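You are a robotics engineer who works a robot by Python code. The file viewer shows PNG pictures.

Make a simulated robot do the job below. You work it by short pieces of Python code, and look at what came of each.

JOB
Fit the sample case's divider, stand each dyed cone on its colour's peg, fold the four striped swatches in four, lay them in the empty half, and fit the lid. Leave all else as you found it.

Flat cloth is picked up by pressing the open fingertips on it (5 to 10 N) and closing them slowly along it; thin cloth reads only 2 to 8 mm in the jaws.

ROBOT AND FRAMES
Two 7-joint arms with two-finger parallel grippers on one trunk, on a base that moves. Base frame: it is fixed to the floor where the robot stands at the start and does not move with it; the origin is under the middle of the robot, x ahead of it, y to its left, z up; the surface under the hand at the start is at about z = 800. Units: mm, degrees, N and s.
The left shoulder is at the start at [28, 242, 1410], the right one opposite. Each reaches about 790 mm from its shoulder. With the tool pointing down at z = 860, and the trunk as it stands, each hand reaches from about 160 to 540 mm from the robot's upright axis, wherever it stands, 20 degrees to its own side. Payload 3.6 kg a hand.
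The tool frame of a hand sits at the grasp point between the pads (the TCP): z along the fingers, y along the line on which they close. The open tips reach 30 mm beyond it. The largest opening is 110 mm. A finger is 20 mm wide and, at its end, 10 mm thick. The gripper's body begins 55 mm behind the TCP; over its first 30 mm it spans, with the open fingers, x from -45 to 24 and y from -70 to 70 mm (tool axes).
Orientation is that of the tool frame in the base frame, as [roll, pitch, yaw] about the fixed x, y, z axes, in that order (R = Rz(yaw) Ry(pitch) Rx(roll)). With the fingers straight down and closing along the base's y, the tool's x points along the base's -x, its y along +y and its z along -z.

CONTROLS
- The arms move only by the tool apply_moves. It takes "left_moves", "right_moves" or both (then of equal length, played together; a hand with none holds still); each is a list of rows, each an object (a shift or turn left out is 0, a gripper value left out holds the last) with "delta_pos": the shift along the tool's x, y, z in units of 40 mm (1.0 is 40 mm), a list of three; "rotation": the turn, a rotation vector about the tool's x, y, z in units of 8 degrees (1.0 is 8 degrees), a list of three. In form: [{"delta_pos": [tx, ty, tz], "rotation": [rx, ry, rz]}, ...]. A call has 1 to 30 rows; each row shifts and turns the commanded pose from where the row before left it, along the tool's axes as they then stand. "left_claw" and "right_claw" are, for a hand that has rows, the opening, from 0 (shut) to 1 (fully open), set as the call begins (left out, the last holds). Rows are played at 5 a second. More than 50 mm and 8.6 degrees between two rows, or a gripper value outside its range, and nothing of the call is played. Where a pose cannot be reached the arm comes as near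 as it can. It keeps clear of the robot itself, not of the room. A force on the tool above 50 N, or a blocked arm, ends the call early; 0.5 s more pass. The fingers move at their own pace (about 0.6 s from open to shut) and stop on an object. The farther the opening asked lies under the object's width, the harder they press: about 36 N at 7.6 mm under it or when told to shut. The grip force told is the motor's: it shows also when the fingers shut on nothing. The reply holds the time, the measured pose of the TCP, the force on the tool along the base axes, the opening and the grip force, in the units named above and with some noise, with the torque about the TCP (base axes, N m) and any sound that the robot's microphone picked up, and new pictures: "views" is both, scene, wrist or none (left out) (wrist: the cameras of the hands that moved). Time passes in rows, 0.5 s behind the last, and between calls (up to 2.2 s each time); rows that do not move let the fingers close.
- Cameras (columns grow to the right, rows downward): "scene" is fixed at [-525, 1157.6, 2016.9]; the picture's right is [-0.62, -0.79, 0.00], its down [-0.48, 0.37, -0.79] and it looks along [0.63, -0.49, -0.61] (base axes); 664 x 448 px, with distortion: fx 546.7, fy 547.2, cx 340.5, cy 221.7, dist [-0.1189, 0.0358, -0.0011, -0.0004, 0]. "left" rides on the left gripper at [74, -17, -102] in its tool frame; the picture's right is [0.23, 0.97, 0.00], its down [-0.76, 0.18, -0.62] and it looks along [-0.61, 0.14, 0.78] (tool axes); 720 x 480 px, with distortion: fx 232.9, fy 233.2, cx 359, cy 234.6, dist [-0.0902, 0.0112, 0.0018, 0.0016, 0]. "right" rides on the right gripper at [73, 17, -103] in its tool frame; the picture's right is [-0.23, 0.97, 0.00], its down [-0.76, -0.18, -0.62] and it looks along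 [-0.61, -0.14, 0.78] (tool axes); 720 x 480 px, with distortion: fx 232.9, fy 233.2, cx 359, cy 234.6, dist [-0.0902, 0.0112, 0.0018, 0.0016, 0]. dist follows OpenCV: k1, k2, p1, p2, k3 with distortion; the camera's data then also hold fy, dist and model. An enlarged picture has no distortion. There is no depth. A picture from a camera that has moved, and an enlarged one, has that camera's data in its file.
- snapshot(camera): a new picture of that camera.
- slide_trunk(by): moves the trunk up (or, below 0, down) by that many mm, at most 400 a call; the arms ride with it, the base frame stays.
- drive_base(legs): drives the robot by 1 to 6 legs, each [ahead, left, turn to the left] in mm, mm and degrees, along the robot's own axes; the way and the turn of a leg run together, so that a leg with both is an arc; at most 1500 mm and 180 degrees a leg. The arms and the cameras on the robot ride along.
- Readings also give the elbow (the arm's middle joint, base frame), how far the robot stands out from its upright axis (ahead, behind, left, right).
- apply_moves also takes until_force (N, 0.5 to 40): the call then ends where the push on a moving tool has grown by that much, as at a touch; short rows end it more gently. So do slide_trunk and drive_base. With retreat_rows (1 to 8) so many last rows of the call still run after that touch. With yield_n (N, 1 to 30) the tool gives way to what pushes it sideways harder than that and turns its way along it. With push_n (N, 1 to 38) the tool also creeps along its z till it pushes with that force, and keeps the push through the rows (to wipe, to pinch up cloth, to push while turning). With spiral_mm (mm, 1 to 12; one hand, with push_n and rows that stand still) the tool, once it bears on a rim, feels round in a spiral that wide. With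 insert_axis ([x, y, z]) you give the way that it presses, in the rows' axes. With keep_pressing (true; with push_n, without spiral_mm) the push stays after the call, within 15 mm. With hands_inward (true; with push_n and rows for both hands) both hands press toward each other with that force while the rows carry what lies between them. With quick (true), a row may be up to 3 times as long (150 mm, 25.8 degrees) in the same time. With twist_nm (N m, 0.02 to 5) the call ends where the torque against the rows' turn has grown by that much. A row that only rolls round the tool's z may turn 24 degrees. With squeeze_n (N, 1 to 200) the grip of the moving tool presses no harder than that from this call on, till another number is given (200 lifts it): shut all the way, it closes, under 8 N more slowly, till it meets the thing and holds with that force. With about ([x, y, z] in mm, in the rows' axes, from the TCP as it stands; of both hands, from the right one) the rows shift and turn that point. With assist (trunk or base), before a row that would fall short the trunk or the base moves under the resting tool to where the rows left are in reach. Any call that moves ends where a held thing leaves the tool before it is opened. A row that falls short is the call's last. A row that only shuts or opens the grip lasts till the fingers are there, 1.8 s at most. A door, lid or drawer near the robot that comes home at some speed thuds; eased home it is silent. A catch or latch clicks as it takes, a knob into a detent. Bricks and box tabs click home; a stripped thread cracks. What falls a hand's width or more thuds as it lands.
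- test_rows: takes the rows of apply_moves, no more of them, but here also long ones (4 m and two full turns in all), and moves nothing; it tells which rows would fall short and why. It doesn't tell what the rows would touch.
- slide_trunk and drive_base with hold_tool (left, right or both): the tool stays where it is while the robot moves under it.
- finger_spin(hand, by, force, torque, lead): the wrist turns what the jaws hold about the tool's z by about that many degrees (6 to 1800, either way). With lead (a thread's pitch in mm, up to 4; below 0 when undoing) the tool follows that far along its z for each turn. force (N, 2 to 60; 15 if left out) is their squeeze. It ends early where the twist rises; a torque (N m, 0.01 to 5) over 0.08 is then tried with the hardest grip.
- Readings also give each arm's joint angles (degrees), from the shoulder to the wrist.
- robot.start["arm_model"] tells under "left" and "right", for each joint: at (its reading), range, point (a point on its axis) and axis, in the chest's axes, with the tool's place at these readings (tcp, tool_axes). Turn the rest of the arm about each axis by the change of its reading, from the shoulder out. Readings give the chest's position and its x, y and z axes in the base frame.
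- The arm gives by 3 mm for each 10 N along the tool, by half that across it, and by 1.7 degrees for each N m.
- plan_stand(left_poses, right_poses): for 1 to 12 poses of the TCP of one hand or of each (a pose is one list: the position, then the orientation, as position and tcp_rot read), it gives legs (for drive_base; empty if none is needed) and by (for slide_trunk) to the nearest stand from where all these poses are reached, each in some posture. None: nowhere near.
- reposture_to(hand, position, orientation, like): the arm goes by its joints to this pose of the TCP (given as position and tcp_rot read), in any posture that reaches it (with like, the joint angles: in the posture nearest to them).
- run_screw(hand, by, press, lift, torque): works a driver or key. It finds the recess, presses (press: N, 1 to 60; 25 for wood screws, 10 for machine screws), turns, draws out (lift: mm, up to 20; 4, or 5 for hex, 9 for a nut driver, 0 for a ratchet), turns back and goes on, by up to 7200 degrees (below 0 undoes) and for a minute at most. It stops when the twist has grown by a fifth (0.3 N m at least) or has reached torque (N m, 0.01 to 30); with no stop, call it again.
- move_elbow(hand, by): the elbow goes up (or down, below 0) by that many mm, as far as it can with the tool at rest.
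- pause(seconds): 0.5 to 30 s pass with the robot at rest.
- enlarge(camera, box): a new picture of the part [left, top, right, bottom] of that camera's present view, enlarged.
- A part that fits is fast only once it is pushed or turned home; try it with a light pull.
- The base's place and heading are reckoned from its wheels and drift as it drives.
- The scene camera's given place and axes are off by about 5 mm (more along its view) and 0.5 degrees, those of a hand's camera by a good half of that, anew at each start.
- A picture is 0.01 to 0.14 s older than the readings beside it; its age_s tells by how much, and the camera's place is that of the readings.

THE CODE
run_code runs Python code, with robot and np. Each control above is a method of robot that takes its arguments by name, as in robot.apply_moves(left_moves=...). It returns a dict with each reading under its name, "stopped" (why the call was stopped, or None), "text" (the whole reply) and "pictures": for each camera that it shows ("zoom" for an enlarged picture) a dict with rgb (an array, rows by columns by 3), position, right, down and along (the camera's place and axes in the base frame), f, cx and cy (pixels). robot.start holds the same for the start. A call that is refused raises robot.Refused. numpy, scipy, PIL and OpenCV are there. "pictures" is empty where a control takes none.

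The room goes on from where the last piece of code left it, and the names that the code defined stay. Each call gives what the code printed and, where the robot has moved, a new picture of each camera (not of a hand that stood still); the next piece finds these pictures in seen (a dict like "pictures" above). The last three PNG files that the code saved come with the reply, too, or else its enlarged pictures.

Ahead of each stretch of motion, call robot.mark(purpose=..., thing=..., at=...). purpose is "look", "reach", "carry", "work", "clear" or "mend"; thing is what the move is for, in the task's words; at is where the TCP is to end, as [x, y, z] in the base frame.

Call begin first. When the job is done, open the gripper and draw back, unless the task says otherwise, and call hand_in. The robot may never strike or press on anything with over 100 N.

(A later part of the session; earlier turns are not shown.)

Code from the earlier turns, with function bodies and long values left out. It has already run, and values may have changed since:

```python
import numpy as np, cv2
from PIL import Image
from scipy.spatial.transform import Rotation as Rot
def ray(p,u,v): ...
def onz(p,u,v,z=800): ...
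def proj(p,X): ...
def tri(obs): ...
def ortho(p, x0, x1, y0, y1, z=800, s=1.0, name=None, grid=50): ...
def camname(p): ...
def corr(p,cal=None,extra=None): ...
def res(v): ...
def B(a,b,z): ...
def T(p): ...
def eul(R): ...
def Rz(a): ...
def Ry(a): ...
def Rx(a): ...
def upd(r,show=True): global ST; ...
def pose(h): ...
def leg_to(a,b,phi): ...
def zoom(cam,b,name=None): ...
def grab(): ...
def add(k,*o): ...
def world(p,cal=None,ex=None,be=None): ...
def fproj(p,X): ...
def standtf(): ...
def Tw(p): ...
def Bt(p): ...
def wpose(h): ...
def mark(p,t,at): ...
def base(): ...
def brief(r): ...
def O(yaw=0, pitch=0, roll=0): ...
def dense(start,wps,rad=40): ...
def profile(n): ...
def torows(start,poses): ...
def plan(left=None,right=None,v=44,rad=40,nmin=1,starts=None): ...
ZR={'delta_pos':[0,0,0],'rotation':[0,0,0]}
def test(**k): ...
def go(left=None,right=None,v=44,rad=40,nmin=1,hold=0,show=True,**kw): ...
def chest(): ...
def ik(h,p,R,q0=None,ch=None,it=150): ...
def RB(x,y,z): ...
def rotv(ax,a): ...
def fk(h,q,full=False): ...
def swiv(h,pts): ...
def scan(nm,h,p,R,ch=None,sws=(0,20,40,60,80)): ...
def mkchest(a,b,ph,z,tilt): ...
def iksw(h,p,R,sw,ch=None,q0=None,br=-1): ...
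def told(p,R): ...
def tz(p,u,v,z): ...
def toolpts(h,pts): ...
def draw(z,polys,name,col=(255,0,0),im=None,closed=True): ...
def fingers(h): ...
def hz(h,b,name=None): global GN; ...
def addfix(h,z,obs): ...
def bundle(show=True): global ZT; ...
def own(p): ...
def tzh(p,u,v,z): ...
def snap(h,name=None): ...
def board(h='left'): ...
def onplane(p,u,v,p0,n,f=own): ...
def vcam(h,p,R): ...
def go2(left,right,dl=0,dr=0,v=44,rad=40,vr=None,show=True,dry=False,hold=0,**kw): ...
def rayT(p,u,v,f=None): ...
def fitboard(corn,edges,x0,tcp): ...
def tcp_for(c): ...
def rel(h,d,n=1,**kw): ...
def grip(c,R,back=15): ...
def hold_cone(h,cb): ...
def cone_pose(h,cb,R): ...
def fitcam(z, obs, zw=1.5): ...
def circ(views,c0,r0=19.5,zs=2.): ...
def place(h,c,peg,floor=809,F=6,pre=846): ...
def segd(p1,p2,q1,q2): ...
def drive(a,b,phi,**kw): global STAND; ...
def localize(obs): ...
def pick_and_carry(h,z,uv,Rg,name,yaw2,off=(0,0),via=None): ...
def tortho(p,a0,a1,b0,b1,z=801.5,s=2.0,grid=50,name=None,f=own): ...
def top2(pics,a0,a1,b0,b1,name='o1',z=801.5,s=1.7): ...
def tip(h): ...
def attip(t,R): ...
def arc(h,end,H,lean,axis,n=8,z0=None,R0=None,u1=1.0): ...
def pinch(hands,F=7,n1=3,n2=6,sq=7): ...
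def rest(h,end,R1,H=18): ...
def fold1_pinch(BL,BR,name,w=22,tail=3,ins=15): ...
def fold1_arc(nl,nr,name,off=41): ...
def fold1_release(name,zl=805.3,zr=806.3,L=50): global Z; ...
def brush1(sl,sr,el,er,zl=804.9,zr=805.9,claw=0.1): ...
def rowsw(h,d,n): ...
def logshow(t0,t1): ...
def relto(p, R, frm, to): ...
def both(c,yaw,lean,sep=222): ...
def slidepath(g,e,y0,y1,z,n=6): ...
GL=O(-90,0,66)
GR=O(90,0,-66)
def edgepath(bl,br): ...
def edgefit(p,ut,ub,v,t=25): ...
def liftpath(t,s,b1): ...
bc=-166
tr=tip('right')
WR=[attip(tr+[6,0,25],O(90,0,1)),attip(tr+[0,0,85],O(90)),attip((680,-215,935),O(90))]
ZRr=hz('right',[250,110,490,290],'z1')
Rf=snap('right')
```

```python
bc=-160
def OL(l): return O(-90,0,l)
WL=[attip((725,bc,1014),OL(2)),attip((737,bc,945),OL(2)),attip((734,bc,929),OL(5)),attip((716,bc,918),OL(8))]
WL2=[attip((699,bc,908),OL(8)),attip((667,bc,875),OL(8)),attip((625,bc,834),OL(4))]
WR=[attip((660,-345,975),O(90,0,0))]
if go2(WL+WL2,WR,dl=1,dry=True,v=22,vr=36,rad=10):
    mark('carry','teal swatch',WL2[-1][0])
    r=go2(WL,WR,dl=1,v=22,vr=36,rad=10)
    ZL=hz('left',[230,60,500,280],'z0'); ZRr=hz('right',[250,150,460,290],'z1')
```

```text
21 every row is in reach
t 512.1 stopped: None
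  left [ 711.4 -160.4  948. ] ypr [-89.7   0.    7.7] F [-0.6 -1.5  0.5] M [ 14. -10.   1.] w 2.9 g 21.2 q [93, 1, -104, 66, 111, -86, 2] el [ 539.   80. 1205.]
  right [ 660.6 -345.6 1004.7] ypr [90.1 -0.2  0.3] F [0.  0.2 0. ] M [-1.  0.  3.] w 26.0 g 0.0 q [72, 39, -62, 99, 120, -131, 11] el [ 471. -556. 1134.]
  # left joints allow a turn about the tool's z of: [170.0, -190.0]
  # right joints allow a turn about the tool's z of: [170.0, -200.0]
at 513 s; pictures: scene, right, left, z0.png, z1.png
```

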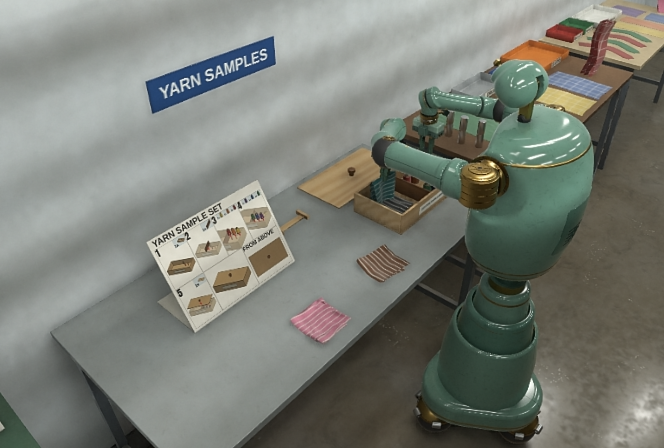

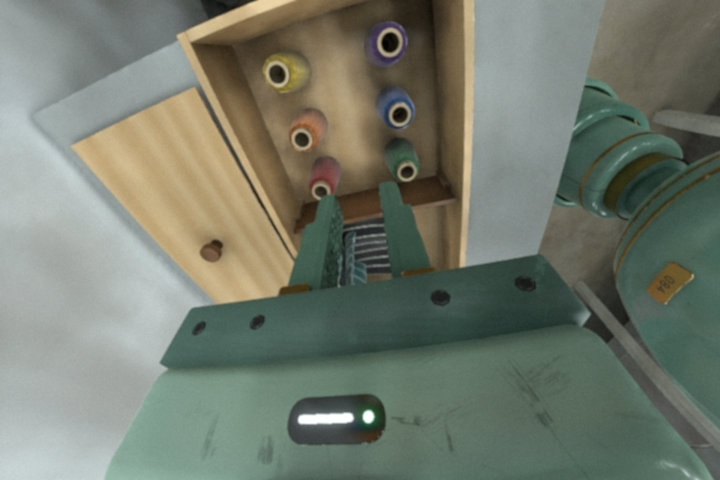

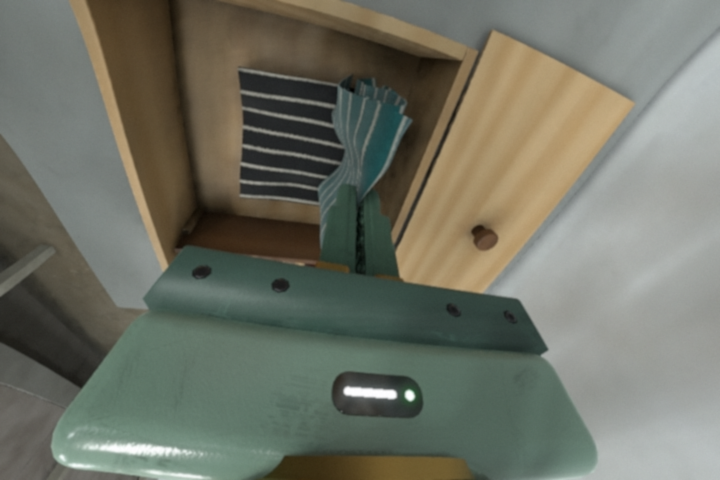

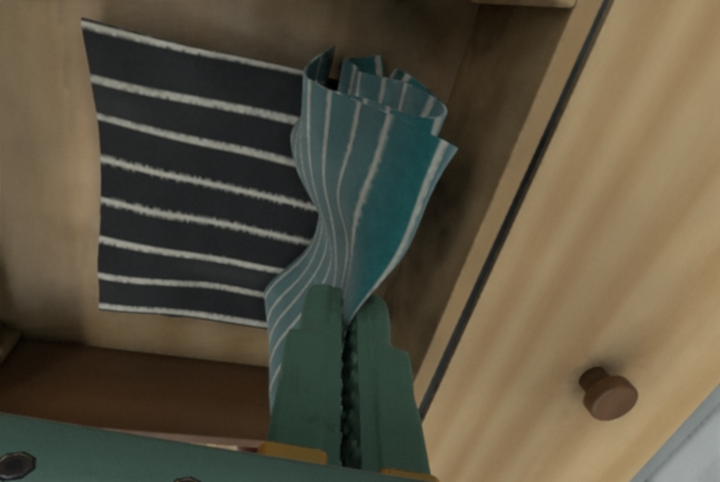

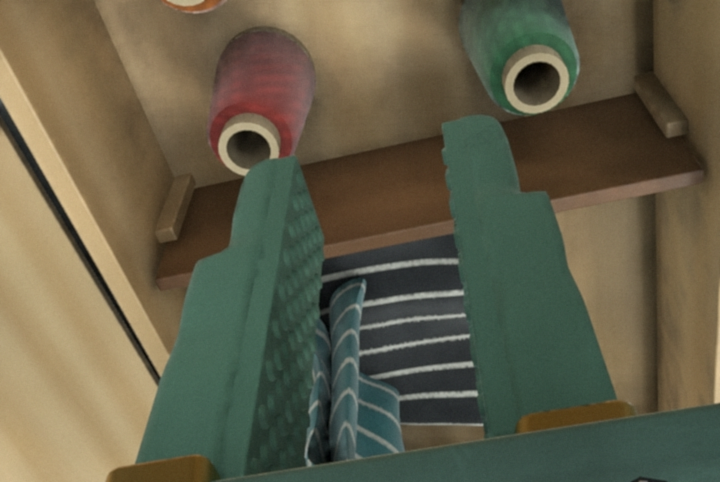

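```python
for u,v in [(333,47),(380,57),(400,70),(266,290),(295,130)]: print((u,v),tzh(ZL,u,v,818))
for u,v in [(362,280),(400,392),(322,315)]: print('R',(u,v),tzh(ZRr,u,v,818))
X,e=tri([(own(ZL),266,290),(own(ZRr),362,280)]); print(T(X),e)
S2=zoom('scene',[355,165,435,225],'z1')
```

```text
(333, 47) [709.9 -97.4 818. ]
(380, 57) [729.3 -96.2 818. ]
(400, 70) [738.8 -98.5 818. ]
(266, 290) [ 698.4 -208.2  818. ]
(295, 130) [ 700.3 -129.7  818. ]
R (362, 280) [ 702.8 -205.8  818. ]
R (400, 392) [ 701.  -128.4  818. ]
R (322, 315) [ 726.8 -189.4  818. ]
[ 700.3 -207.4  820.1] [2.1, 2.1]
at 513 s; pictures: z1.png
```

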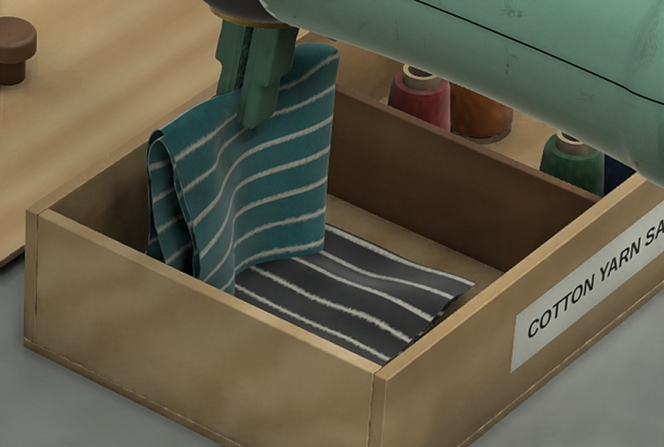

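```python
WL=[attip((682,bc,915),OL(8)),attip((660,bc,895),OL(8)),attip((635,bc,865),OL(7)),attip((612,bc,832),OL(3))]
r=go(left=WL,v=14,rad=10)
ZL=hz('left',[260,40,560,280],'z0'); S2=zoom('scene',[355,165,435,225],'z1')
```

```text
t 515.7 stopped: None
  left [ 611.3 -159.7  861.5] ypr [-90.2   0.1   3. ] F [-0.8 -1.9  0.7] M [ 19. -13.   0.] w 2.9 g 21.3 q [87, 4, -111, 83, 102, -79, 16] el [ 535.   98. 1166.]
  right [ 660.6 -345.8 1004.7] ypr [90.1 -0.2  0.2] F [-0.2  0.1  0. ] M [ 0. -3.  2.] w 26.0 g 0.0 q [72, 39, -62, 99, 121, -131, 11] el [ 471. -556. 1134.]
  # left joints allow a turn about the tool's z of: [190.0, -160.0]
at 516 s; pictures: scene, left, z0.png, z1.png
```

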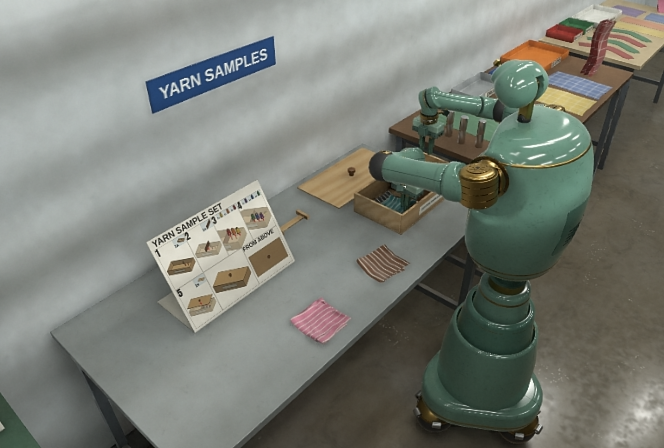

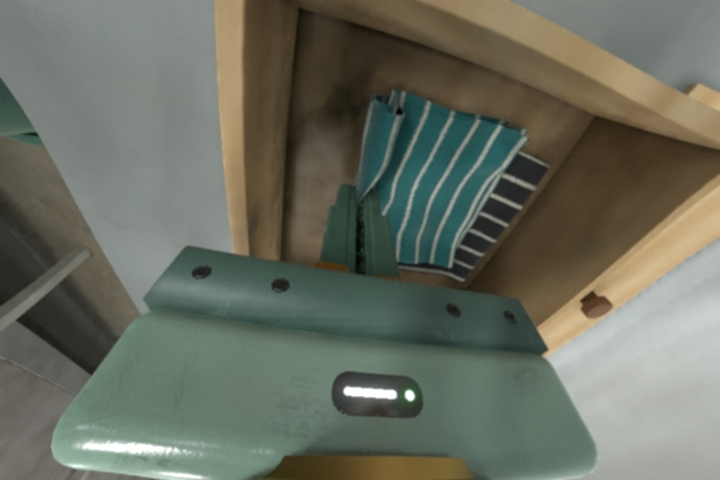

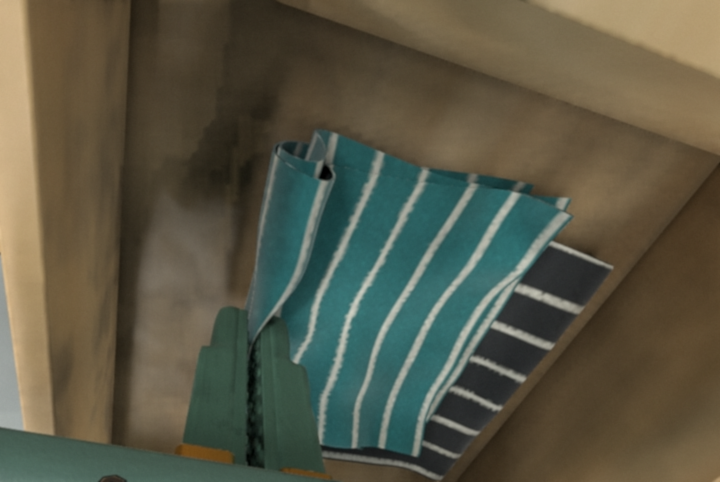

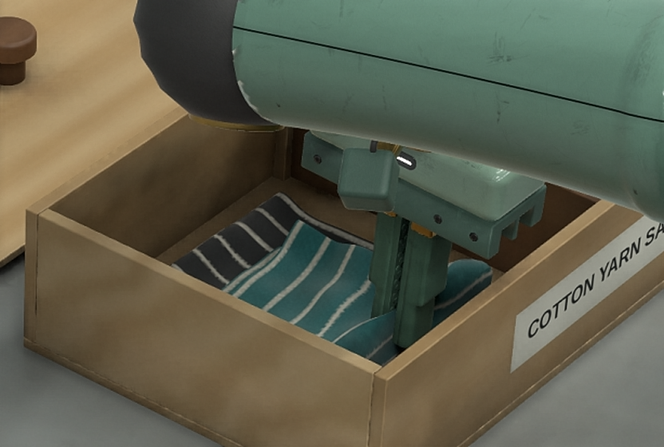

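```python
tl=tip('left'); mark('clear','teal swatch',(650,-120,965))
r=upd(robot.apply_moves(left_moves=[ZR],left_claw=16/110,squeeze_n=200),False)
WL=[attip(tl+[-8,0,-3],OL(1)),attip((597,bc,828),OL(0)),attip((598,bc,860),OL(0)),attip((603,bc,905),OL(0)),attip((650,-120,935),OL(0))]
r=go(left=WL,v=18,rad=6)
ZL=hz('left',[240,90,510,280],'z0'); S2=zoom('scene',[355,165,435,225],'z1')
```

```text
t 519.2 stopped: None
  left [ 649.4 -119.4  965.1] ypr [-90.2  -0.2   0.5] F [-0.7 -2.   0.7] M [ 19. -12.  -1.] w 15.8 g 0.1 q [97, 12, -105, 86, 118, -90, 10] el [ 539.  140. 1227.]
  right [ 660.7 -345.7 1004.7] ypr [90.1 -0.2  0.2] F [0.2 0.3 0.1] M [-1.  2.  3.] w 26.0 g 0.1 q [72, 39, -62, 99, 121, -131, 11] el [ 471. -556. 1134.]
  # left joints allow a turn about the tool's z of: [190.0, -190.0]
at 519 s; pictures: scene, left, z0.png, z1.png
```

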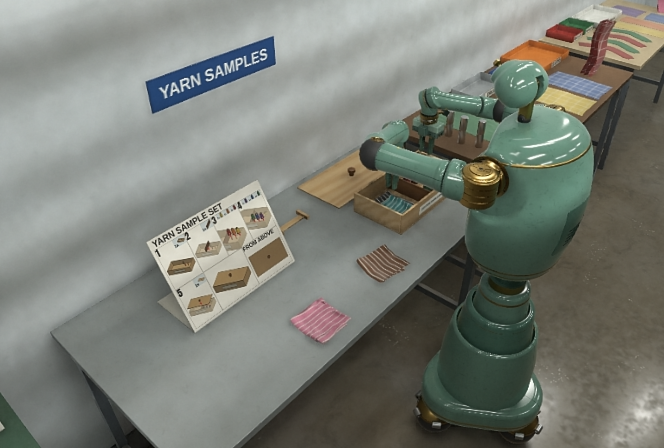

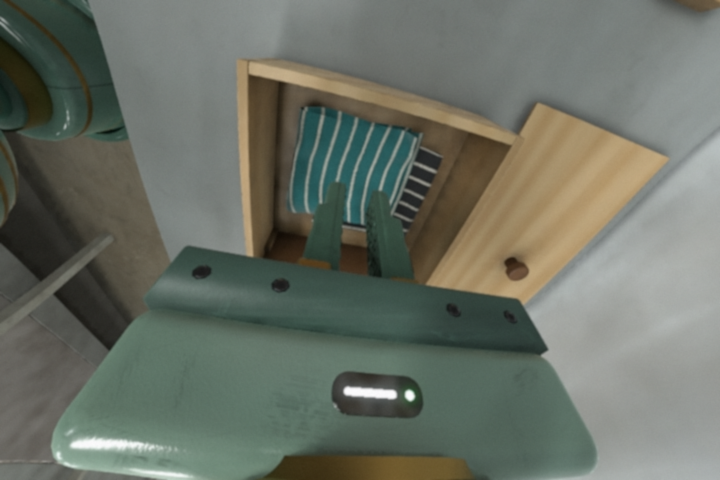

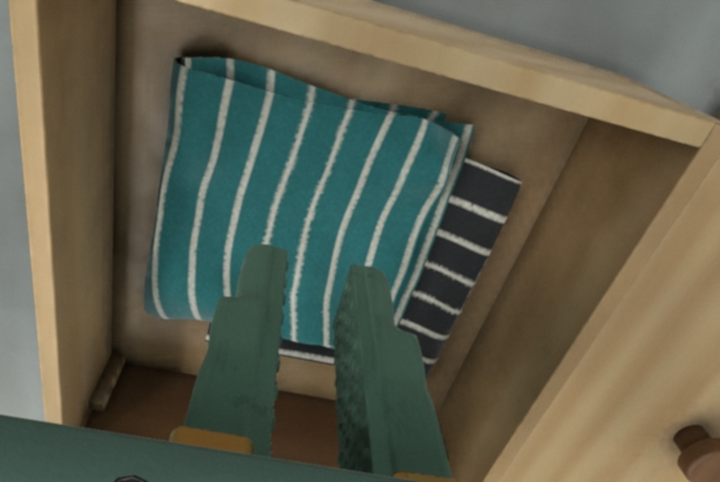

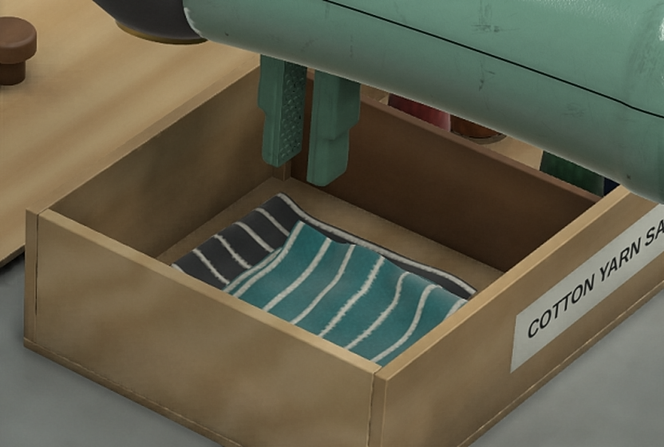

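```python
(a,b),hp=base(); cur=(a,b,hp)
for a0 in(-90.,-110.):
    S5=(a0,273.,0.)
    WL=[attip((480,432,900),O(-90)),attip((492,432,804),O(-90)),attip((419,460,804),O(0)),attip((419,460,850),O(0)),attip((340,465,860),O(-60,0,35)),attip((325,460,826),GL),attip((375,460,803),GL)]
    WR=[attip((490,114,900),O(81)),attip((505,114,804),O(81)),attip((419,90,804),O(180)),attip((419,90,850),O(180)),attip((340,85,860),O(120,0,-35)),attip((325,90,826),GR),attip((375,90,803),GR)]
    TL=[relto(*w,S5,cur) for w in WL]; TR=[relto(*w,S5,cur) for w in WR]
    def longrows(h,W):
        p,R=wpose(h); rows=[]
        for q,Q in W:
            rows.append({'delta_pos':[float(x) for x in R.T@(q-p)/40],'rotation':[float(x) for x in np.degrees(Rot.from_matrix(R.T@Q).as_rotvec())/8]}); p,R=q,Q
        return rows
    print(a0,robot.test_rows(left_moves=longrows('left',TL),right_moves=longrows('right',TR))['text'])
```

```text
-90.0 every row is in reach
-110.0 every row is in reach
at 519 s; pictures: scene
```

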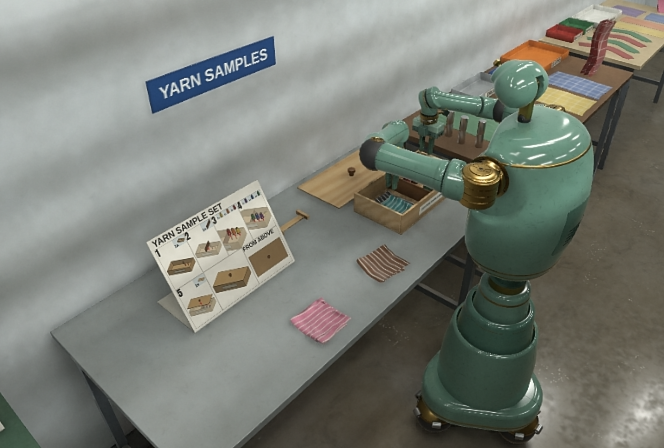

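```python
mark('reach','pink and brown swatches',(492,432,880))
r=drive(-85,273,0)
WL=[attip((470,415,905),O(-90)),attip((490,432,858),O(-90))]; WR=[attip((480,105,915),O(84)),attip((502,114,858),O(82))]
if 'fall short' not in test(left=WL,right=WR,v=36,rad=25):
    r=go(left=WL,right=WR,v=36,rad=25,left_claw=66/110,right_claw=66/110)
    Lf=snap('left'); Rf=snap('right')
    im=np.concatenate([tortho(Lf,360,600,330,530,805,2.6),tortho(Rf,360,600,10,210,805,2.6)],1); Image.fromarray(im).save('o1.png')
```

```text
t 522.9 stopped: None
  left [398.2 295.5 965.1] ypr [-89.9  -0.2   0.5] F [-0.6 -1.8  0.7] M [ 17. -10.   0.] w 15.8 g 0.1 q [97, 12, -105, 86, 118, -90, 10] el [ 287.  554. 1227.]
  right [ 410.4   70.2 1004.7] ypr [90.4 -0.2  0.2] F [-0.2 -0.1  0.4] M [ 3. -3.  2.] w 26.0 g 0.1 q [72, 39, -62, 99, 121, -131, 11] el [ 222. -142. 1134.]
base (array([-83.1, 275.8]), np.float64(0.66))
7 rows: every row is in reach
t 524.6 stopped: None
  left [489.9 432.  887.8] ypr [-90.    0.   -0.1] F [-0.6 -1.7  0.8] M [ 16. -11.  -2.] w 65.9 g 0.1 q [85, 21, -101, 63, 112, -86, -21] el [ 271.  600. 1166.]
  right [502.4 113.5 887.8] ypr [82.2  0.3  0.2] F [-0.3  0.1  0.7] M [ 1. -4.  3.] w 66.1 g 0.0 q [66, 16, -59, 59, 91, -112, -11] el [ 252.  -30. 1087.]
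  # left joints allow a turn about the tool's z of: [150.0, -210.0]
  # right joints allow a turn about the tool's z of: [180.0, -160.0]
at 525 s; pictures: scene, right, left, o1.png
```

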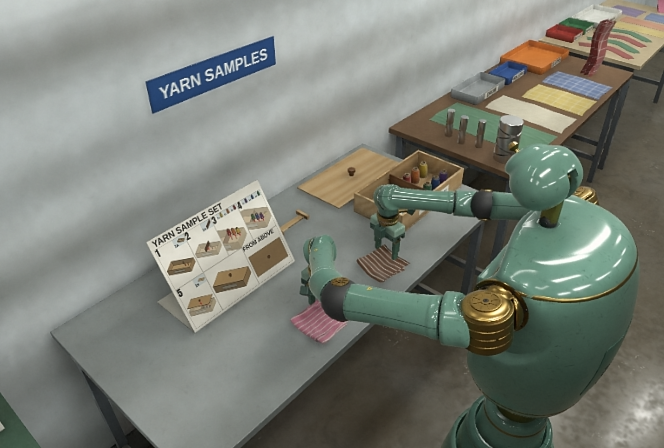

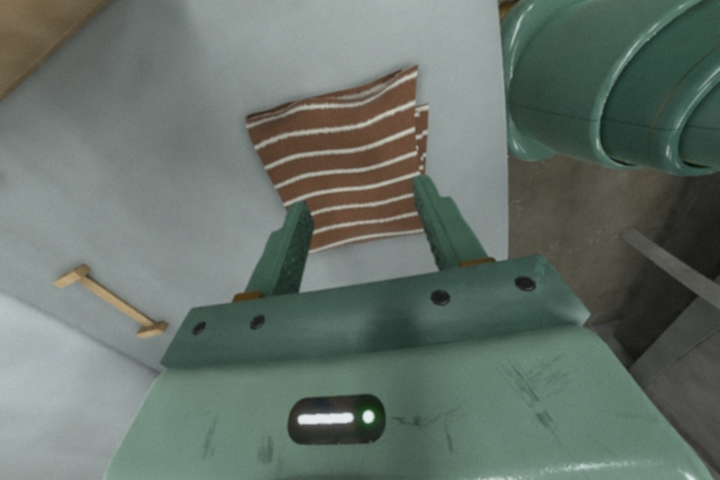

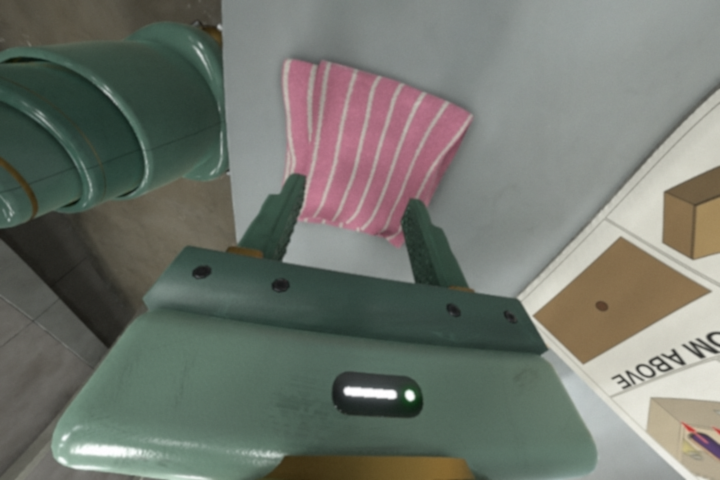

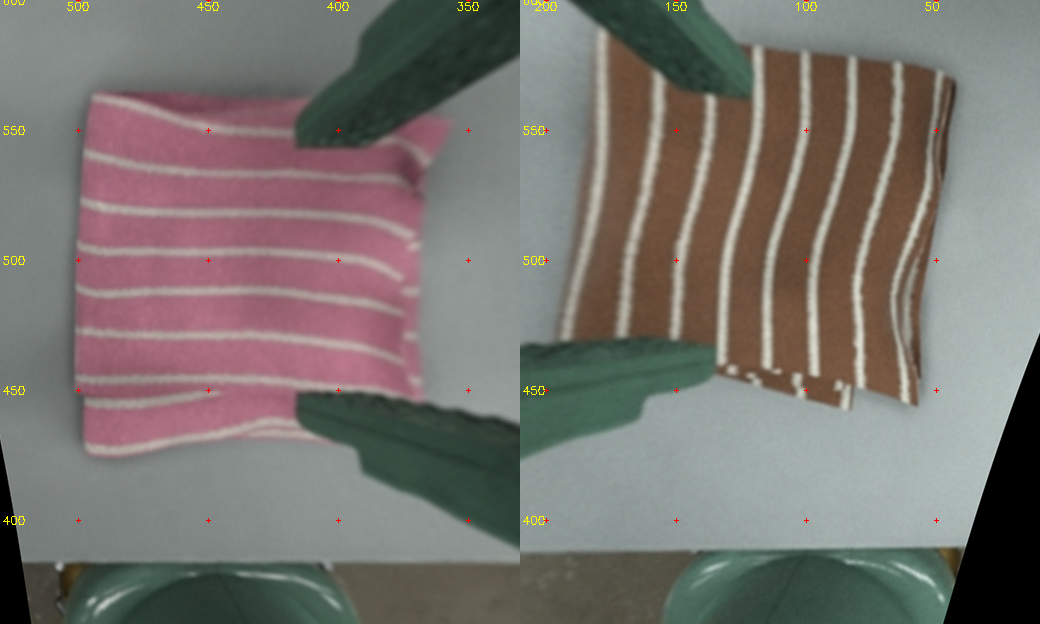

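```python
gl=np.array([494.,437,807]); gr=np.array([517.,120,808])
DL=[attip(gl+[0,0,15],O(-92)),attip(gl,O(-92))]; DR=[attip(gr+[0,0,15],O(83.5)),attip(gr,O(83.5))]
el_=[420.5,445,807]; er_=[425.,108,808]
SL=slidepath(gl,el_,-92,0,807); SR=slidepath(gr,er_,83.5,180,808)
if 'fall short' not in test(left=DL+SL,right=DR+SR,v=24,rad=5):
    mark('reach','pink and brown swatches',DR[-1][0])
    r=go(left=DL,right=DR,v=15,rad=5,show=False)
    r=upd(robot.apply_moves(left_moves=[ZR]*5,right_moves=[ZR]*5,push_n=6))
    print(tip('left'),tip('right'))
    if min(r['left_ft_force'][2],r['right_ft_force'][2])>3:
        zl,zr=tip('left')[2],tip('right')[2]
        SL=slidepath(gl,el_,-92,0,zl); SR=slidepath(gr,er_,83.5,180,zr)
        mark('carry','pink and brown swatches',SR[-1][0])
        r=go(left=SL,right=SR,v=22,rad=5,push_n=6)
        Lf=snap('left'); Rf=snap('right')
        im=np.concatenate([tortho(Lf,330,520,355,535,803,3.0),tortho(Rf,330,520,20,200,803,3.0)],1); Image.fromarray(im).save('o1.png')
```

```text
28 rows: every row is in reach
t 527.2 stopped: None
  left [494.3 436.4 833.9] ypr [-91.9  -0.1   0.1] F [-0.8 -1.9  6.5] M [17.  5. -1.] w 65.9 g 0.0 q [79, 17, -99, 53, 108, -81, -30] el [ 266.  581. 1132.]
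  right [516.8 120.2 835.3] ypr [83.4 -0.5 -0.2] F [0.5 0.6 5.9] M [2. 9. 2.] w 65.9 g 0.1 q [65, 9, -59, 42, 82, -99, -26] el [ 255.    8. 1081.]
  # left joints allow a turn about the tool's z of: [140.0, -220.0]
  # right joints allow a turn about the tool's z of: [200.0, -140.0]
[494.4 436.4 803.9] [517.  120.4 805.3]
t 533.2 stopped: None
  left [421.  445.3 834.1] ypr [-0.  -0.2 -0.3] F [0.6 0.5 6. ] M [-30.  -1.  -6.] w 65.9 g 0.3 q [83, 29, -109, 81, 102, -75, 77] el [ 252.  642. 1155.]
  right [426.1 108.6 834.9] ypr [179.6   0.2   0.1] F [1.8 0.7 7.2] M [17. -1.  3.] w 65.9 g 0.1 q [55, 26, -63, 80, 88, -108, -99] el [ 209.  -82. 1048.]
  # left joints allow a turn about the tool's z of: [250.0, -110.0]
  # right joints allow a turn about the tool's z of: [270.0, -70.0]
at 533 s; pictures: scene, right, left, o1.png
```

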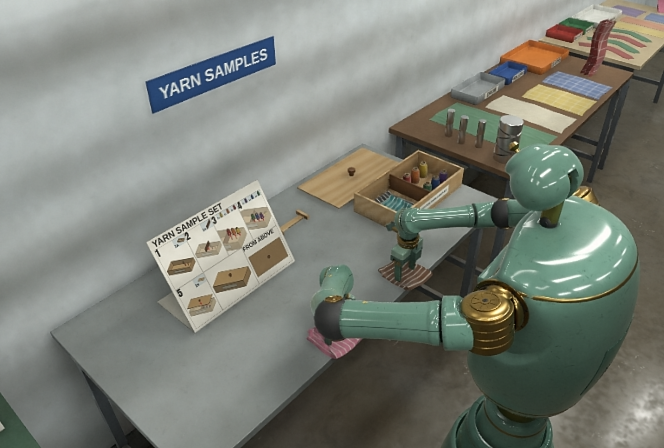

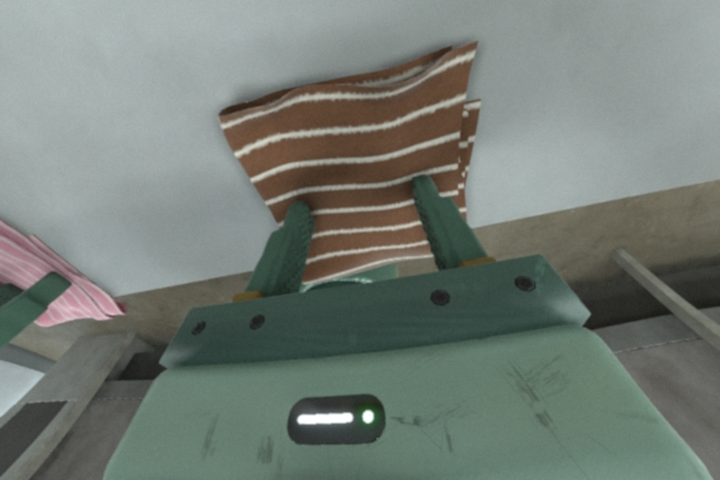

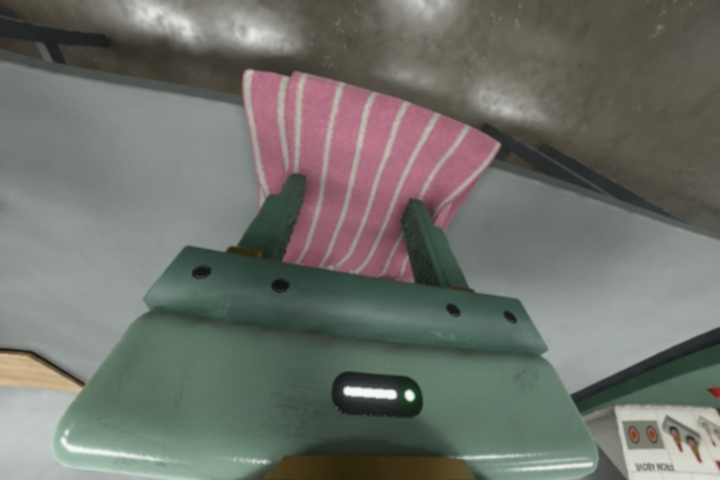

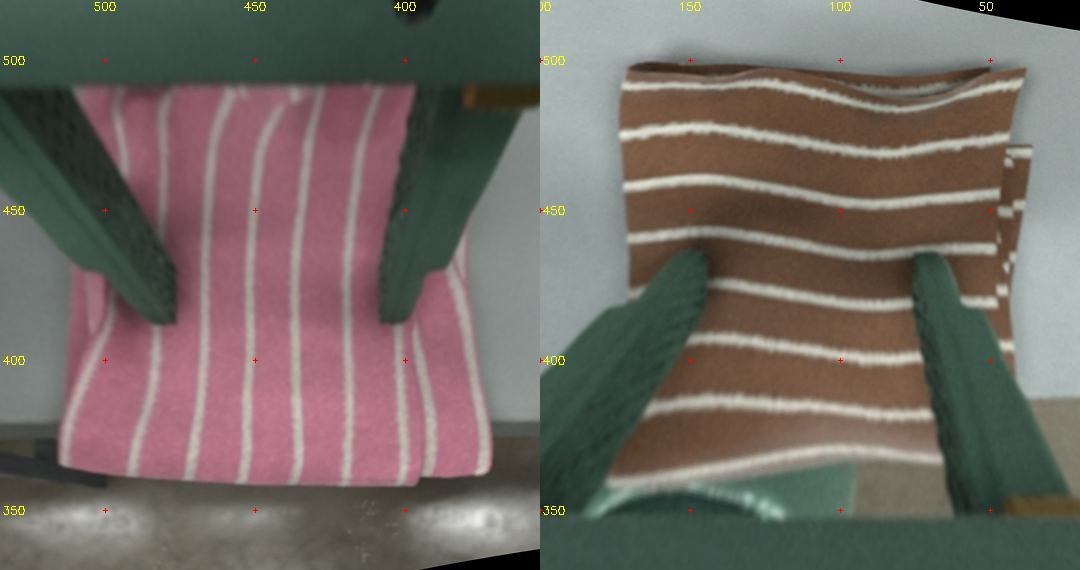

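```python
tl,tr=tip('left'),tip('right')
WL=[attip(tl+[0,0,30],O(0)),attip((365,455,875),O(-55,0,22)),attip((325,448,850),O(-85,0,55)),attip((328,444,825),GL)]
WR=[attip(tr+[0,0,30],O(180)),attip((370,100,875),O(125,0,-22)),attip((330,104,850),O(95,0,-55)),attip((333,108,826),GR)]
if 'fall short' not in test(left=WL,right=WR,v=36,rad=20):
    mark('reach','pink and brown swatches',WR[-1][0])
    r=go(left=WL,right=WR,v=36,rad=20)
    ZL=hz('left',[280,60,460,270],'z0'); ZRr=hz('right',[270,60,450,270],'z1')
```

```text
21 rows: every row is in reach
t 538.2 stopped: None
  left [299.2 443.8 836. ] ypr [-90.    0.2  65.8] F [ 0.1 -0.1  0.1] M [0. 0. 1.] w 65.9 g 0.1 q [63, 36, -127, 119, 8, -114, 70] el [ 185.  682. 1068.]
  right [304.5 107.1 835.9] ypr [ 90.2  -0.  -65.8] F [-0.2 -0.3 -0.1] M [ 3. -1.  4.] w 66.1 g 0.1 q [2, 36, -54, 118, -28, -71, 10] el [ -21. -135.  964.]
  # left joints allow a turn about the tool's z of: [260.0, -230.0]
  # right joints allow a turn about the tool's z of: [170.0, -260.0]
at 538 s; pictures: scene, right, left, z0.png, z1.png
```

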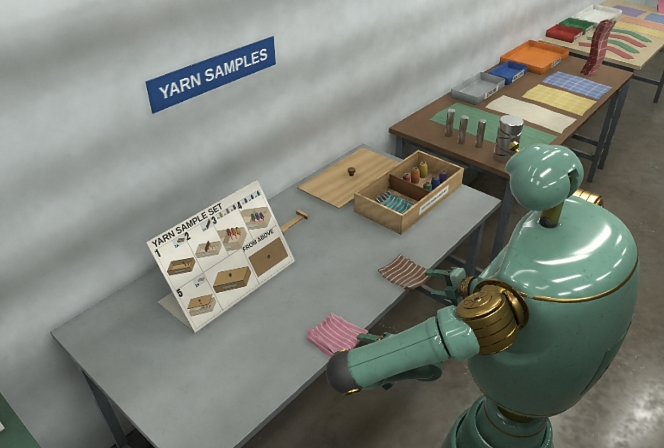

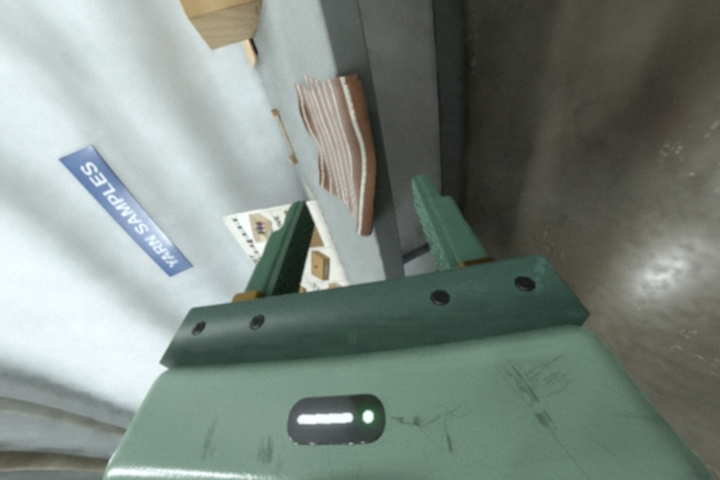

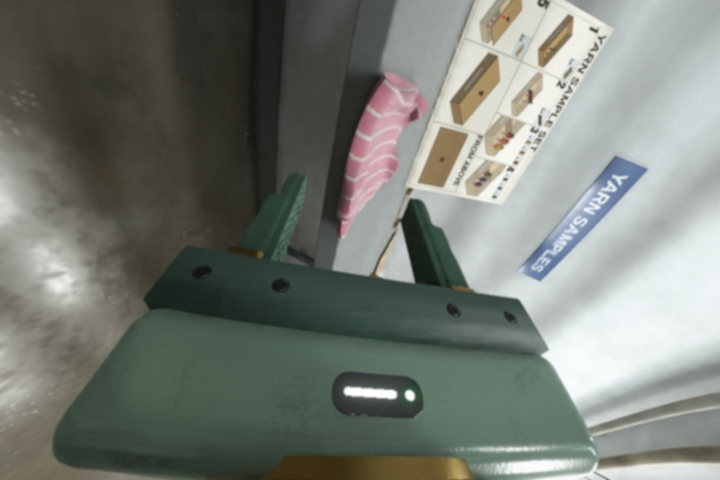

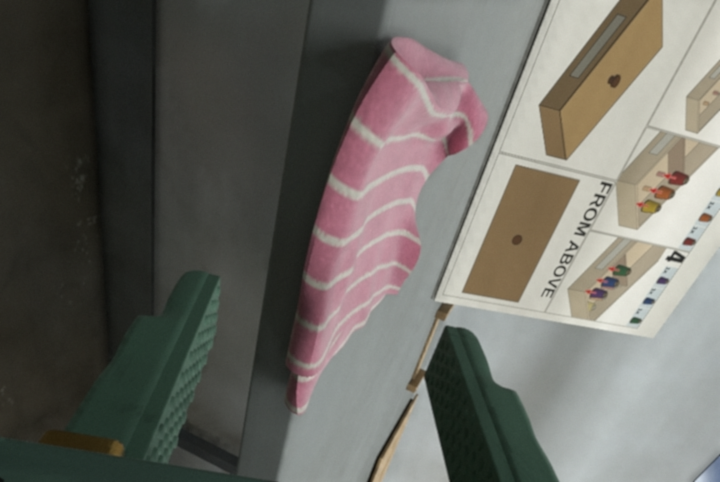

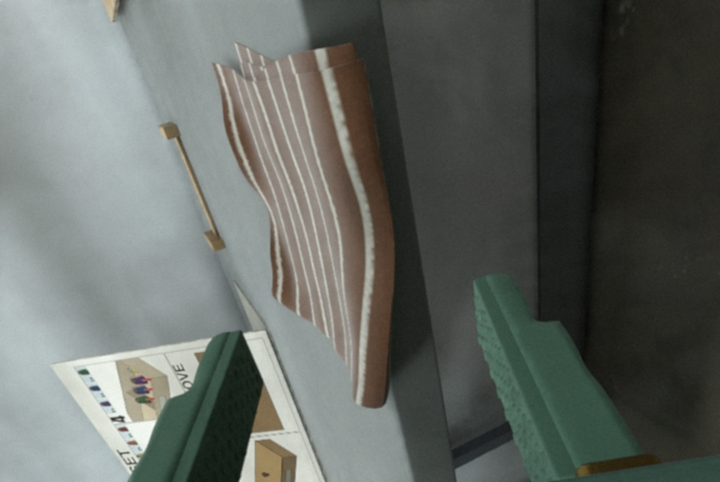

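```python
el_=edgefit(ZL,383,309,15); er_=edgefit(ZRr,303,383,15); print(el_,er_)
al=min(376,el_[0]-4); ar=min(382,er_[0]-6)
WL=[attip((al,444,805),GL)]; WR=[attip((ar,108,806),GR)]
mark('reach','pink and brown swatches',WR[-1][0])
r=go(left=WL,right=WR,v=10,until_force=5)
if not r['stopped']:
    mark('work','pink and brown swatches',wpose('right')[0])
    r=upd(robot.apply_moves(left_moves=[ZR]*4,right_moves=[ZR]*4,left_claw=0.0,right_claw=0.0,squeeze_n=25))
ZL=hz('left',[280,60,460,270],'z0'); ZRr=hz('right',[270,60,450,270],'z1')
```

```text
[386.2 796. ] [386.3 802.1]
t 540.9 stopped: None
  left [349.  443.9 817.6] ypr [-90.    0.1  65.8] F [0.  0.  0.1] M [-1.  1. -1.] w 65.9 g 0.1 q [65, 34, -125, 109, 6, -102, 66] el [ 198.  673. 1072.]
  right [352.5 107.8 817.7] ypr [ 90.3   0.  -65.8] F [-0.4  0.1  0.3] M [ 0.  1. -1.] w 66.1 g 0.2 q [9, 33, -53, 109, -26, -65, 9] el [  10. -120.  957.]
  # left joints allow a turn about the tool's z of: [260.0, -230.0]
  # right joints allow a turn about the tool's z of: [150.0, -260.0]
t 543.6 stopped: None
  left [349.2 443.8 816.8] ypr [-90.    0.4  65.9] F [ 0.   0.1 -0.2] M [ 1. -1. -2.] w 8.0 g 23.5 q [64, 34, -125, 109, 6, -102, 66] el [ 196.  672. 1071.]
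  right [352.8 107.8 818.9] ypr [ 90.2  -0.2 -66.1] F [ 0.5 -0.4  2. ] M [  3. -14.   3.] w 3.0 g 23.0 q [9, 33, -53, 109, -26, -65, 9] el [   9. -119.  956.]
  # left joints allow a turn about the tool's z of: [260.0, -230.0]
  # right joints allow a turn about the tool's z of: [150.0, -260.0]
at 544 s; pictures: scene, right, left, z0.png, z1.png
```

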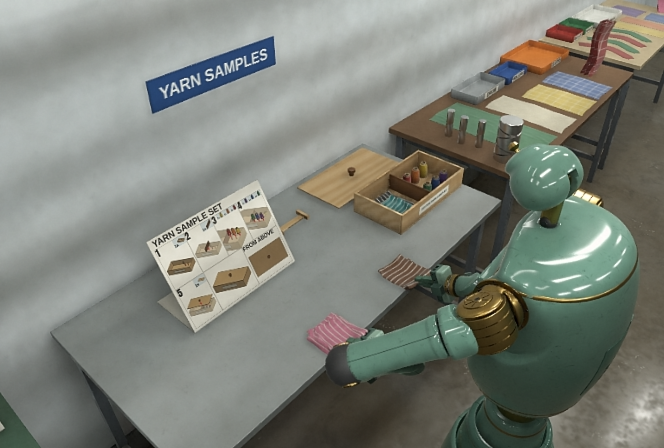

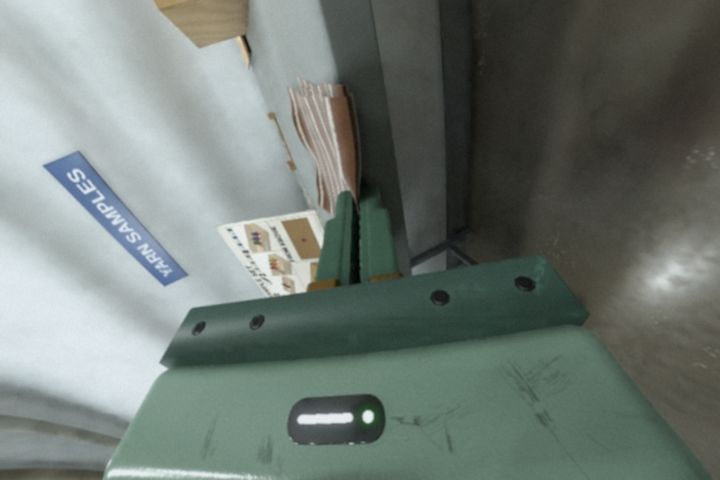

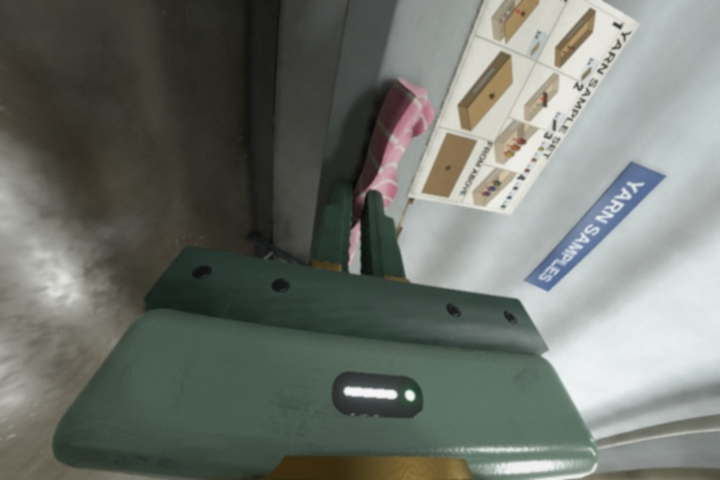

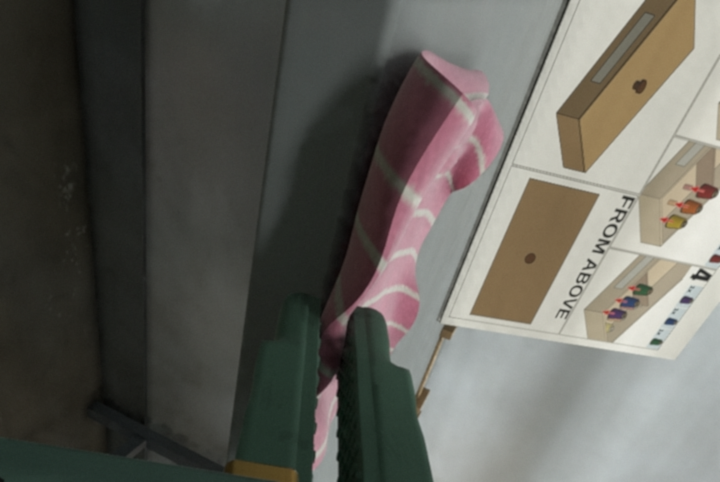

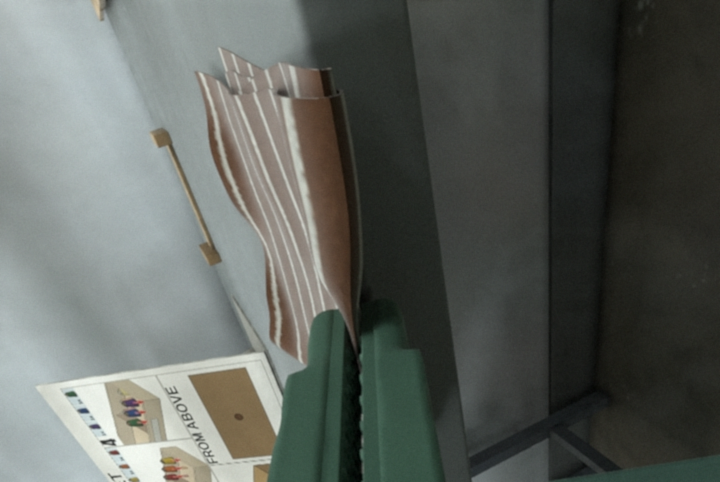

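```python
tl,tr=tip('left'),tip('right')
def liftpath(t,s,b1,a1):
    Y=-90*s
    return [attip((t[0]-2,t[1],t[2]+9),O(Y,0,s*64)),attip((388,t[1],848),O(Y,0,s*48)),attip((398,t[1],915),O(Y,0,s*26)),attip((408,b1,975),O(Y,0,s*12)),attip((a1,b1,1024),O(Y,0,s*4))]
WL=liftpath(tl,1,420,412); WR=liftpath(tr,-1,150,412)
if 'fall short' not in test(left=WL,right=WR,v=24,rad=15):
    mark('carry','pink and brown swatches',WR[-1][0])
    r=go(left=WL[:2],right=WR[:2],v=20,rad=8,left_claw=0.0,right_claw=0.0,squeeze_n=200)
    ZL=hz('left',[280,40,480,270],'z0')
```

```text
17 rows: every row is in reach
t 545.5 stopped: None
  left [365.8 444.2 868.7] ypr [-89.9  -0.2  48. ] F [-0.3 -0.3 -0.1] M [ 1. -4.  3.] w 2.9 g 5.3 q [80, 39, -122, 121, 30, -89, 50] el [ 218.  694. 1143.]
  right [365.6 108.6 867.2] ypr [ 90.2   0.6 -48. ] F [-0.1 -0.1 -0.1] M [ 2. -7.  1.] w 2.7 g 36.5 q [15, 32, -45, 121, 16, -87, -9] el [  43. -114.  960.]
  # left joints allow a turn about the tool's z of: [240.0, -230.0]
  # right joints allow a turn about the tool's z of: [110.0, -240.0]
at 546 s; pictures: scene, right, left, z0.png
```

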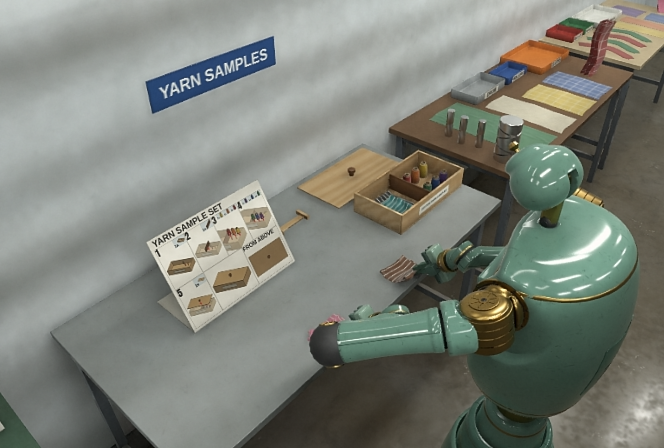

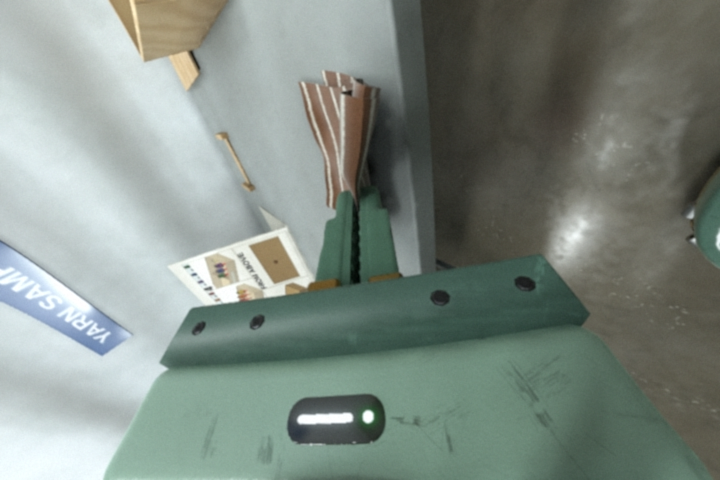

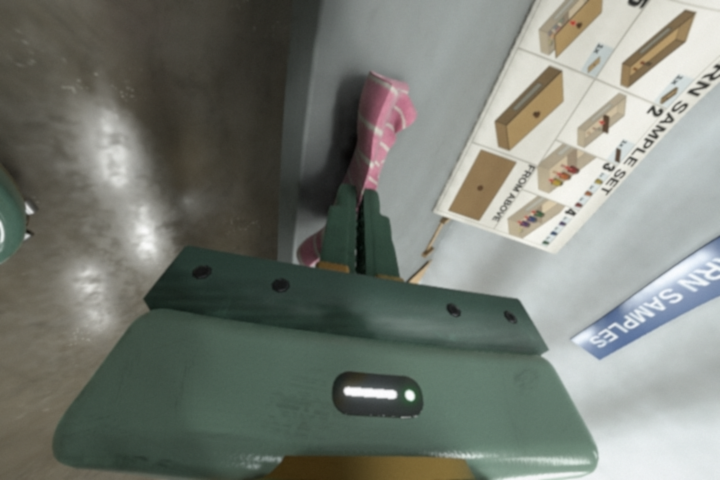

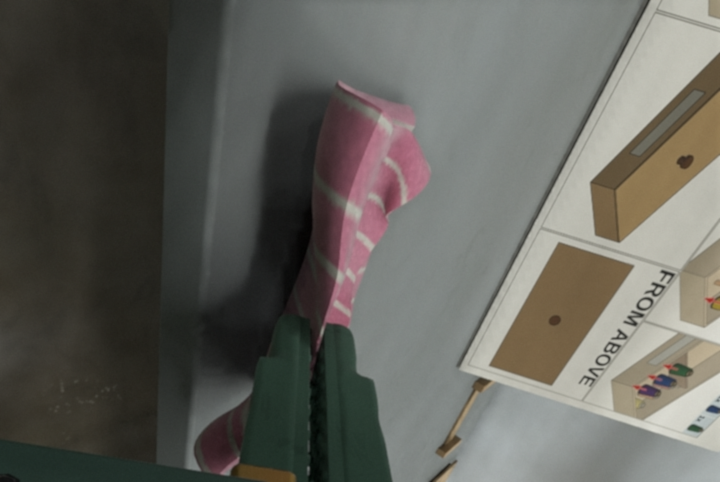

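```python
r=upd(robot.apply_moves(left_moves=[ZR],left_claw=0.0,squeeze_n=30))
r=go(left=WL[2:],right=WR[2:],v=24,rad=15)
S2=zoom('scene',[290,190,440,330],'z1'); ZL=hz('left',[270,50,480,280],'z0')
```

```text
t 546.4 stopped: None
  left [365.3 444.4 868.9] ypr [-89.8  -0.2  48.1] F [-0.4 -0.6 -0.2] M [ 3. -8.  5.] w 2.5 g 35.8 q [80, 39, -122, 121, 30, -90, 50] el [ 218.  694. 1143.]
  right [365.5 108.4 867. ] ypr [ 90.2   0.6 -48. ] F [-0.1 -0.1 -0.3] M [ 0. -7.  0.] w 2.7 g 36.3 q [15, 32, -45, 121, 16, -87, -9] el [  43. -114.  960.]
  # left joints allow a turn about the tool's z of: [240.0, -230.0]
t 549.7 stopped: None
  left [ 410.6  419.8 1053.6] ypr [-90.3  -0.    3.8] F [-0.8 -1.5  0.2] M [ 13. -14.   0.] w 2.5 g 35.7 q [114, 32, -111, 100, 126, -89, 0] el [ 244.  657. 1306.]
  right [ 411.1  148.4 1054.6] ypr [89.7 -0.4 -3.8] F [0.  0.6 0. ] M [-7. -3.  2.] w 2.7 g 36.4 q [75, 26, -58, 99, 127, -145, 31] el [ 256.  -82. 1138.]
  # left joints allow a turn about the tool's z of: [210.0, -190.0]
  # right joints allow a turn about the tool's z of: [190.0, -210.0]
at 550 s; pictures: scene, right, left, z1.png, z0.png
```

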